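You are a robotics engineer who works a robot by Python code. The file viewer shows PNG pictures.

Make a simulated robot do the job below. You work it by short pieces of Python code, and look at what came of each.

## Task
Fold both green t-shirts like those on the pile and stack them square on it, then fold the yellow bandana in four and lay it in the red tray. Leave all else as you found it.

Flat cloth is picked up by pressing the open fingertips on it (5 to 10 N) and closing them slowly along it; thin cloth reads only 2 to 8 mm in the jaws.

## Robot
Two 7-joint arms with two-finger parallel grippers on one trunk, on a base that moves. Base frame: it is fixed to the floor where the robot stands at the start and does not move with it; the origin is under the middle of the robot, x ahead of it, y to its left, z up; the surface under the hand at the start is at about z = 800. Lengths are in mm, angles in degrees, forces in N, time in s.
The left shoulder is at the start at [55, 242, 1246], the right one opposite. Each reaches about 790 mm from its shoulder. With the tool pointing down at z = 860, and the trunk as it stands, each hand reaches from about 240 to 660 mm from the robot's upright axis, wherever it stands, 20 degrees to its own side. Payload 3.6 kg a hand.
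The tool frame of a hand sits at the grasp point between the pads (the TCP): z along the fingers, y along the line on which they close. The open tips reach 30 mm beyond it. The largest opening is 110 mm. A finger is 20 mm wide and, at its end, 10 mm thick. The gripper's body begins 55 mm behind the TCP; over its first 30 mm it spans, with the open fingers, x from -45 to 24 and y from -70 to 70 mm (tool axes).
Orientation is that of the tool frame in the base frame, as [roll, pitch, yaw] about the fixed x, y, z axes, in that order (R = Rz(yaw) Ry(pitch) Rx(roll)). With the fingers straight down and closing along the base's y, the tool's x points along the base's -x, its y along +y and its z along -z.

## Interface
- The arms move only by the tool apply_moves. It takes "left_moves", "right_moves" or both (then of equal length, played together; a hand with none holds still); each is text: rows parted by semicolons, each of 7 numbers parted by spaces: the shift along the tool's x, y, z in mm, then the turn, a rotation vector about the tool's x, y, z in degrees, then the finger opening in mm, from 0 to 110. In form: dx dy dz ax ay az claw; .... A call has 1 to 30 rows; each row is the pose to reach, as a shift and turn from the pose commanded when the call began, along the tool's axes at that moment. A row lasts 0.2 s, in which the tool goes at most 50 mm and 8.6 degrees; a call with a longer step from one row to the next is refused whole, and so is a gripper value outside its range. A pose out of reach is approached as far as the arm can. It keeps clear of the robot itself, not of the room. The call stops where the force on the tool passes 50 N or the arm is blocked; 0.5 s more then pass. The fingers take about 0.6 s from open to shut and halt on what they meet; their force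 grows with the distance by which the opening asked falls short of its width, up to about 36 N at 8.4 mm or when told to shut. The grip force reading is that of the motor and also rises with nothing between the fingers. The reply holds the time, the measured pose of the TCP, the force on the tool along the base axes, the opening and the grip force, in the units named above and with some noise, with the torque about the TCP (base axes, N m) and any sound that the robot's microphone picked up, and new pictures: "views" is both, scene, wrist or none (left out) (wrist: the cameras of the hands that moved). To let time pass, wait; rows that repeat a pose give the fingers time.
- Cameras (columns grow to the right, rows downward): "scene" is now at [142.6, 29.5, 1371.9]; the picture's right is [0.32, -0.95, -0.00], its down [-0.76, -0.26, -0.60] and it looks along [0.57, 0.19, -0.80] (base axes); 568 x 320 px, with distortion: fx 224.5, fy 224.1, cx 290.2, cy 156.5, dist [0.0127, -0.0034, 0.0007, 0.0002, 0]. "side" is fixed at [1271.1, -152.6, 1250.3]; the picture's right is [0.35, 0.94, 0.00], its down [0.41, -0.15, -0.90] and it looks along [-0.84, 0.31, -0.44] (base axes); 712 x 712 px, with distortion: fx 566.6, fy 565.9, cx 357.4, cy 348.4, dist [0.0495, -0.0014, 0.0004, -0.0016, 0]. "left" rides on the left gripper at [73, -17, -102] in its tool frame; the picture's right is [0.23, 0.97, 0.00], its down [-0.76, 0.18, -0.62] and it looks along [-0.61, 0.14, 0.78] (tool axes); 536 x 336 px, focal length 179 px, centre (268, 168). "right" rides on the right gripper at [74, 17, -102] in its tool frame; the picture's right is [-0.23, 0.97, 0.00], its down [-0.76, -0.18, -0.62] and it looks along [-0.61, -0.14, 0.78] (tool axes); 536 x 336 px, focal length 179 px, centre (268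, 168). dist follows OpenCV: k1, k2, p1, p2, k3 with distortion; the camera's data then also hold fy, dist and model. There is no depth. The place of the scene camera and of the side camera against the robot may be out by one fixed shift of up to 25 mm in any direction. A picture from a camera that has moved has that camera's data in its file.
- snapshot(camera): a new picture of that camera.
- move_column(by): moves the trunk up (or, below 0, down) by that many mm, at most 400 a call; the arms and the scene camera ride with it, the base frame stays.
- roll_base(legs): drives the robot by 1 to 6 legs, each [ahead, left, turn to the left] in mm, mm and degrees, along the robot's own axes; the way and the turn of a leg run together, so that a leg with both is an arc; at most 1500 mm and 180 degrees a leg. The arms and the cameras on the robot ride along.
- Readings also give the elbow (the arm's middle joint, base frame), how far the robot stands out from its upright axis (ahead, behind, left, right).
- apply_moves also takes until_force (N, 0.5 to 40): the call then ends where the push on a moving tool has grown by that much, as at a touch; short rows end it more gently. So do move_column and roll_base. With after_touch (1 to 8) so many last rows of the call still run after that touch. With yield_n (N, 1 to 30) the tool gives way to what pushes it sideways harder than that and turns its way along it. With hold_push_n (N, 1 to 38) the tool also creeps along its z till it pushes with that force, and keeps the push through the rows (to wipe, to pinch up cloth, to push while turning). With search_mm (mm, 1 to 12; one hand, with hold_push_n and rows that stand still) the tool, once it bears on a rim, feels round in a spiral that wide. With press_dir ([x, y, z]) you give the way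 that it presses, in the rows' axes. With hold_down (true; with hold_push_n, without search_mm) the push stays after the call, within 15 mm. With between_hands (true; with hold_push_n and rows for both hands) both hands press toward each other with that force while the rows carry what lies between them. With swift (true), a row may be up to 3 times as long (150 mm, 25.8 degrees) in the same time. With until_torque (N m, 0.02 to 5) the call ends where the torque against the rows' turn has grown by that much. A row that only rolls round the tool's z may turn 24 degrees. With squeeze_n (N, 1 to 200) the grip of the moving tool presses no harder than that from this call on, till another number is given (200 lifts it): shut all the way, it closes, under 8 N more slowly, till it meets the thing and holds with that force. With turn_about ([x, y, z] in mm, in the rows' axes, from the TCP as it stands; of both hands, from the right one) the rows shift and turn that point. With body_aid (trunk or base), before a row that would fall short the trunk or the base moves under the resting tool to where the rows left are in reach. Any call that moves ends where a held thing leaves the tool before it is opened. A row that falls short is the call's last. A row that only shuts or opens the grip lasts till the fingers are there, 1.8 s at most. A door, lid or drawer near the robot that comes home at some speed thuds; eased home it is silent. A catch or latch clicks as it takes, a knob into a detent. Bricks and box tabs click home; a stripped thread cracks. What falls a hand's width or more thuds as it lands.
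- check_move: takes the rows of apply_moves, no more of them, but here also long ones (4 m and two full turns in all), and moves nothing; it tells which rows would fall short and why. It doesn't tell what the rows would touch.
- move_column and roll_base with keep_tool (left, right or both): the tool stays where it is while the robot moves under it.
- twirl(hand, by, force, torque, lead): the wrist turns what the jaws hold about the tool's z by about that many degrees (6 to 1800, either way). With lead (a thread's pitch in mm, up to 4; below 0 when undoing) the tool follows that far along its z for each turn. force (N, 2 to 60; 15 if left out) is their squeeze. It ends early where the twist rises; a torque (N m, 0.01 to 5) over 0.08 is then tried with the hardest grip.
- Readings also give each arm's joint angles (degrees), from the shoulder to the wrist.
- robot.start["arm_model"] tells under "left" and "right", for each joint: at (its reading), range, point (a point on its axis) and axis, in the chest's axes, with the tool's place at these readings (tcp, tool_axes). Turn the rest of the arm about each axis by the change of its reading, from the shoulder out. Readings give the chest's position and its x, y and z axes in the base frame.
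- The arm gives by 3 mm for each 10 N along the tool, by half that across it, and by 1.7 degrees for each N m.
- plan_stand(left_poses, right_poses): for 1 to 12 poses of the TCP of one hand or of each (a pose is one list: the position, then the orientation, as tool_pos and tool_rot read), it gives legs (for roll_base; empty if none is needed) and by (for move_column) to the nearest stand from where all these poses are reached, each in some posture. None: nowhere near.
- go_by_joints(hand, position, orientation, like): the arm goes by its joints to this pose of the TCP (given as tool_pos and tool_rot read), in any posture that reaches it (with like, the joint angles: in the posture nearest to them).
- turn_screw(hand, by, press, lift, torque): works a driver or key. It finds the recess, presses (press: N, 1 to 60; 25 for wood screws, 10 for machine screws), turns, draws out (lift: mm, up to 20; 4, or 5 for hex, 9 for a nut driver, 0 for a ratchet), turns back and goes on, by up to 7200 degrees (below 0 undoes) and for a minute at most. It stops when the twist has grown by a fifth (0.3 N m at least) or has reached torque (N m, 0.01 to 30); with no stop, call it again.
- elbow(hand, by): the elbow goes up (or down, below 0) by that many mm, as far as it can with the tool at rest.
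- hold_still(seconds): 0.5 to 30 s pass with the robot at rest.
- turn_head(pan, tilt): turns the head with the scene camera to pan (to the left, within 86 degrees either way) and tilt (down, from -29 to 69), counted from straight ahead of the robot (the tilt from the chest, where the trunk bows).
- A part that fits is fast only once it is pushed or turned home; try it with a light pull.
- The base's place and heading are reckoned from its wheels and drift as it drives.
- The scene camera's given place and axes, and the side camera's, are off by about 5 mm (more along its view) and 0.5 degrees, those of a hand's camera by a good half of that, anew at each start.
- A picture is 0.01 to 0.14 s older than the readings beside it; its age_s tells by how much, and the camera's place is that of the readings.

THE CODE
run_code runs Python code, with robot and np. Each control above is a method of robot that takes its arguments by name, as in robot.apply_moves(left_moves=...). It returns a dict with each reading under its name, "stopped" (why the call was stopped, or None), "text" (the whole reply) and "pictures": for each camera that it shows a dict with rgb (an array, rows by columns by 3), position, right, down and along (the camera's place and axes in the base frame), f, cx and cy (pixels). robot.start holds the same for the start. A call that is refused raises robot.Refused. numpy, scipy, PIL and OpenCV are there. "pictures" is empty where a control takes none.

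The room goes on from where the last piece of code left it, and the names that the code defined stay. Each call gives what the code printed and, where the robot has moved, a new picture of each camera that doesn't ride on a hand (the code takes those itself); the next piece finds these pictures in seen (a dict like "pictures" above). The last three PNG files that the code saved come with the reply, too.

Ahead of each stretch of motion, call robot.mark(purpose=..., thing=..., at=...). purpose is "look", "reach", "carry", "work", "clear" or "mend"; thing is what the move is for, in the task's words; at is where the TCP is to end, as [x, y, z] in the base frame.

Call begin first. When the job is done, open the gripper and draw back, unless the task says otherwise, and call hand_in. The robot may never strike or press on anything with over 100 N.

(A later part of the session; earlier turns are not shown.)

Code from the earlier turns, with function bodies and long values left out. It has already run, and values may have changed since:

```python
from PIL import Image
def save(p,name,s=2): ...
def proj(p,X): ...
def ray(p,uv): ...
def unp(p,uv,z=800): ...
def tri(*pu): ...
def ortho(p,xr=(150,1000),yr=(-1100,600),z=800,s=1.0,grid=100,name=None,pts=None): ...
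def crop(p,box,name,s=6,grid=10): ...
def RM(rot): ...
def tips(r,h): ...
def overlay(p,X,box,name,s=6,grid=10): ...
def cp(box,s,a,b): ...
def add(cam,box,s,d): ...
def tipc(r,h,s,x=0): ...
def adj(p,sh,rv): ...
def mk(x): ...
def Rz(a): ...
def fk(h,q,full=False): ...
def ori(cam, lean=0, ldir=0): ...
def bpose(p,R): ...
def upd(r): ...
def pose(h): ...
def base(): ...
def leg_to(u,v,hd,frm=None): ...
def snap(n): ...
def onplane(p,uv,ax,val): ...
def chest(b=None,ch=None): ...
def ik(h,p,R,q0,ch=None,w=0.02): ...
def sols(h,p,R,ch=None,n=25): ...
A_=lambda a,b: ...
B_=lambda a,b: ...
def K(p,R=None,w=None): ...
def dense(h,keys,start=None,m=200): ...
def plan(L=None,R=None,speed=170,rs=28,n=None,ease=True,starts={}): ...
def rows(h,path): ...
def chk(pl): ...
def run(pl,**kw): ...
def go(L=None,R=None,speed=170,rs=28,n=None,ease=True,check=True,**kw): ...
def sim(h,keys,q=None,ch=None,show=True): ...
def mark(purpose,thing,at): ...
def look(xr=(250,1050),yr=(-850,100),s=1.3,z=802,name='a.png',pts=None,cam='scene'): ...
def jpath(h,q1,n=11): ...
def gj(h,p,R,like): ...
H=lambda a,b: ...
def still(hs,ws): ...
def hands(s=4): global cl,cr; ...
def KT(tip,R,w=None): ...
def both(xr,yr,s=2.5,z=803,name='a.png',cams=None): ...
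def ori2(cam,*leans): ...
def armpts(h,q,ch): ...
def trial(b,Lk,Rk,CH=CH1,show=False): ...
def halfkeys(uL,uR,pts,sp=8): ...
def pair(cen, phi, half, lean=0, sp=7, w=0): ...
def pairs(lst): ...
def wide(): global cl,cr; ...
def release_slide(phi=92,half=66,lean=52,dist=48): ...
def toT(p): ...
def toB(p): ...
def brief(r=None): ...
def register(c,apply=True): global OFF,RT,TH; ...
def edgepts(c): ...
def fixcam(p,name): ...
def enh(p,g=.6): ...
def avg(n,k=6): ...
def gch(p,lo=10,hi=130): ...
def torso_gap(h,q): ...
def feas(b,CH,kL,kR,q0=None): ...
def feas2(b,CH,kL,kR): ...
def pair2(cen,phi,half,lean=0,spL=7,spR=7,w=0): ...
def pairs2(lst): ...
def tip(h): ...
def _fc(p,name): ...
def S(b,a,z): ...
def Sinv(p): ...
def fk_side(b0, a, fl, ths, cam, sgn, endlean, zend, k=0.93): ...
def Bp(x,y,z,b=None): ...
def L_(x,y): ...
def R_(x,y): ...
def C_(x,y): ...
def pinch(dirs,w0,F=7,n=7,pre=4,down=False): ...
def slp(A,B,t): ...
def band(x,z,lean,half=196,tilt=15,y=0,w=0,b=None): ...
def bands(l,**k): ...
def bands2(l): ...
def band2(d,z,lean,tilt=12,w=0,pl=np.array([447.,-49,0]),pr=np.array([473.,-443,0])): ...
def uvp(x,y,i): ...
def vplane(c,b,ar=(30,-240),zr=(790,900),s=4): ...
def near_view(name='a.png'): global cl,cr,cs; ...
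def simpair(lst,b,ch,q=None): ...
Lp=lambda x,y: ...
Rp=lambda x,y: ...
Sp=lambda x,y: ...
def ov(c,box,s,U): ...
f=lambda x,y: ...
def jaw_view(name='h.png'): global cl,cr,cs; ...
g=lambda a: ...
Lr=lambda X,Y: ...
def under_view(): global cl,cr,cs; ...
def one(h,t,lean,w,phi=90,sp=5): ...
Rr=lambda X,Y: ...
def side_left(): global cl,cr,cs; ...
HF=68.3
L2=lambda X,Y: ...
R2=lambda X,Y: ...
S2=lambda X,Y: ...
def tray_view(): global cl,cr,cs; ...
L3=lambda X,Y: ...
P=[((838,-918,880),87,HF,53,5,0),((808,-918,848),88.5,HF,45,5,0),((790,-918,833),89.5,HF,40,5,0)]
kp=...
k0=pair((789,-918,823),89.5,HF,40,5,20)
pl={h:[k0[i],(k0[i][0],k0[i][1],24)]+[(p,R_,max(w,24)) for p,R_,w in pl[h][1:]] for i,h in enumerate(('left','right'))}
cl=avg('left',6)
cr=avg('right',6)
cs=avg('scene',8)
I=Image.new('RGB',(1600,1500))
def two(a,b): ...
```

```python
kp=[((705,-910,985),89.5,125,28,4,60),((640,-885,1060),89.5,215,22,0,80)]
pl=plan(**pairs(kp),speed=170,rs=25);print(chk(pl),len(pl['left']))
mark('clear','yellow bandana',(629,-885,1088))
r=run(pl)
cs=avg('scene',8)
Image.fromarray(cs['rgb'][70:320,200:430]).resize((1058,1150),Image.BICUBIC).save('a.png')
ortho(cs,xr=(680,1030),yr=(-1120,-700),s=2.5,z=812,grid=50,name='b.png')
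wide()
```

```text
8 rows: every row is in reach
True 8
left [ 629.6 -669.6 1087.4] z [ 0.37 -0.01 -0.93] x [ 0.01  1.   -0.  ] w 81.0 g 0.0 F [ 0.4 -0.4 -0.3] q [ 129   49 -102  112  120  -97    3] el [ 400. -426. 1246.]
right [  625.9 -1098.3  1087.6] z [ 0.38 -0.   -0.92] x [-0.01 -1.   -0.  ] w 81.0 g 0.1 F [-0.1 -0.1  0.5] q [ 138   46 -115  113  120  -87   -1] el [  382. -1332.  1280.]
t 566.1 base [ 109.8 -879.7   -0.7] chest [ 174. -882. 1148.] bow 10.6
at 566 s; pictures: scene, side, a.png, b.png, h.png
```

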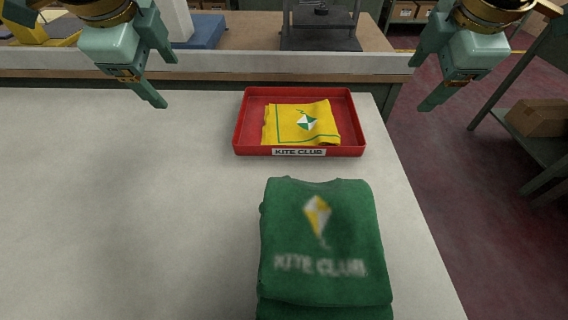

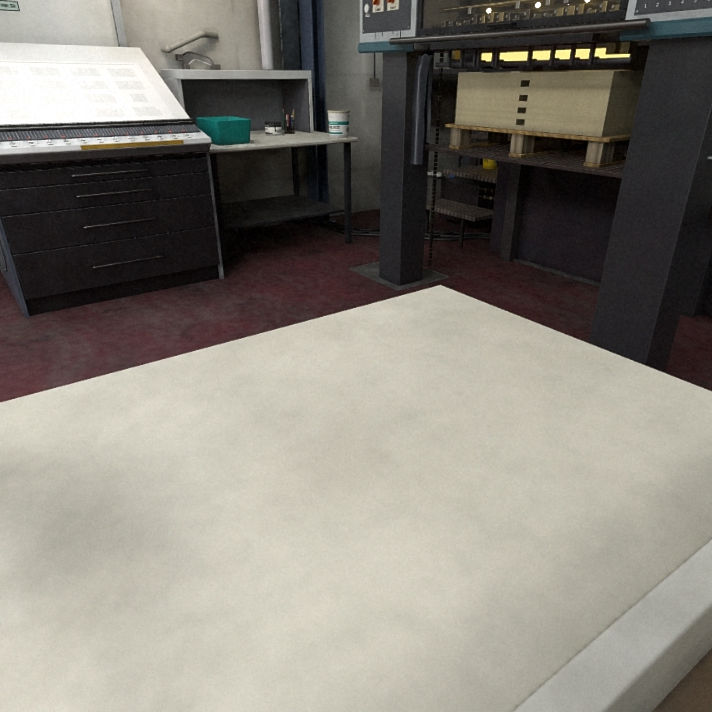

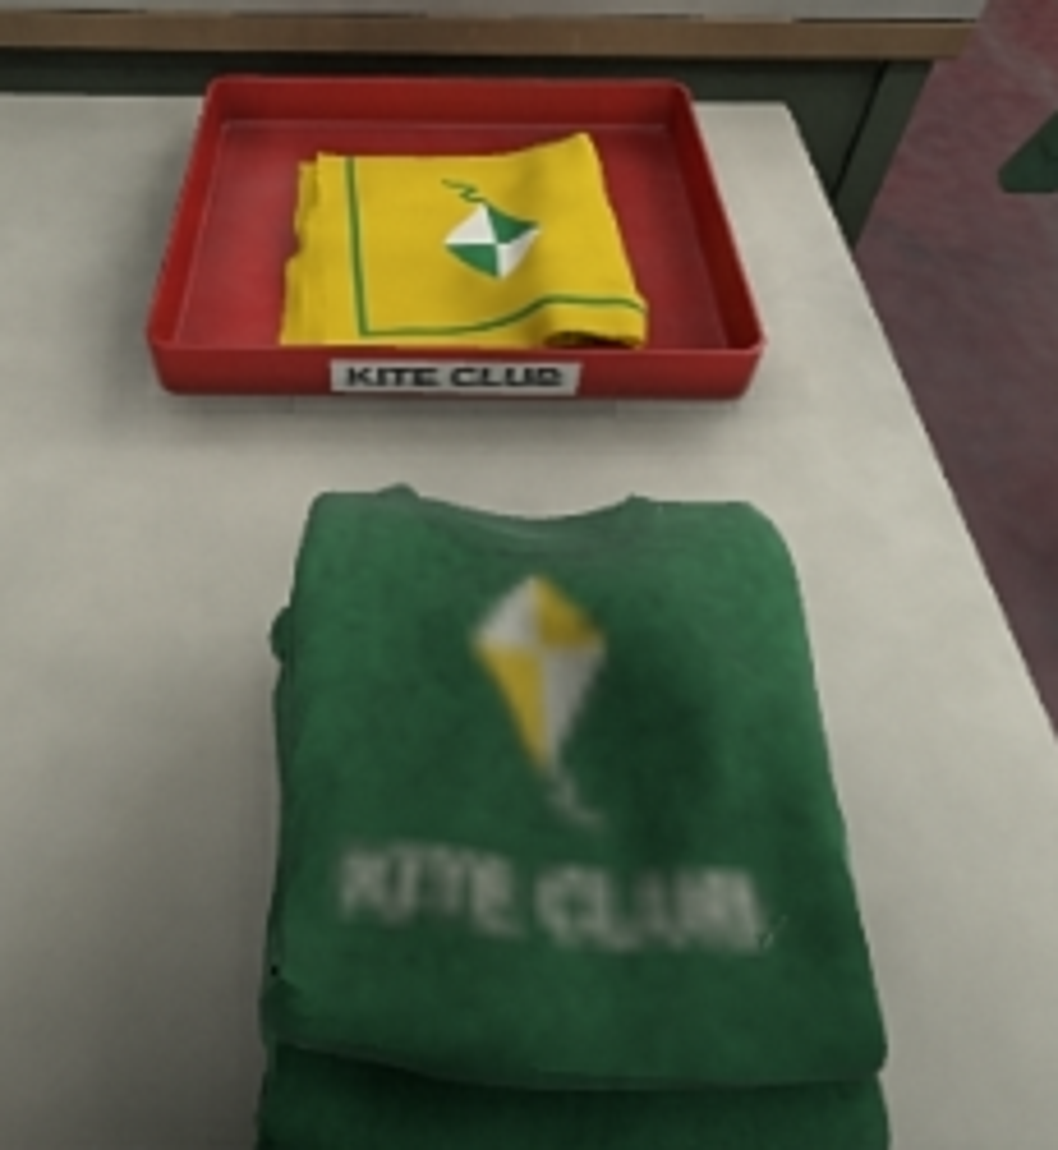

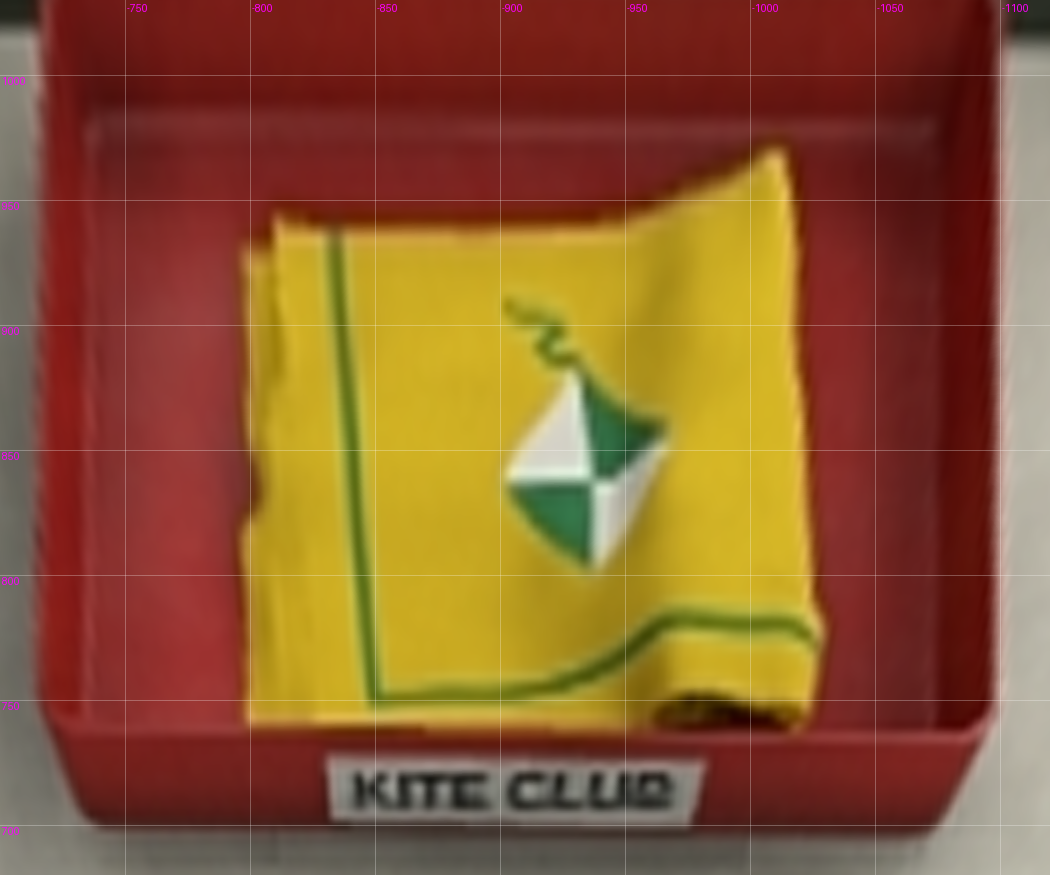

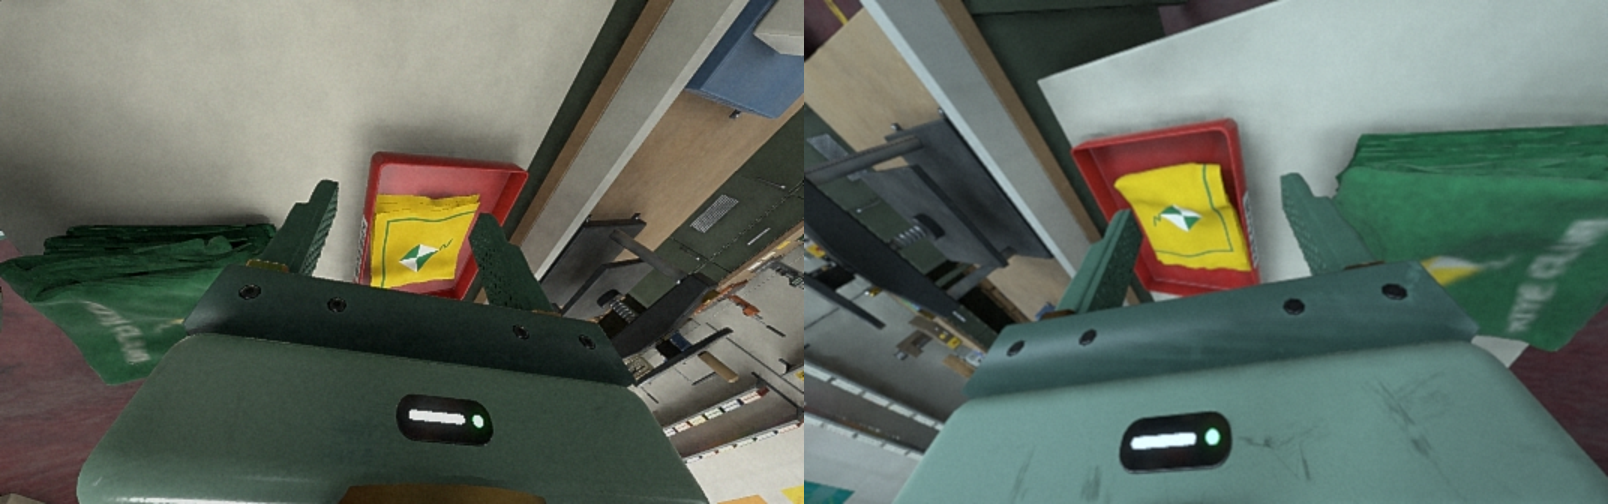

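Request:
hand_in()

```text
Handed in.
```

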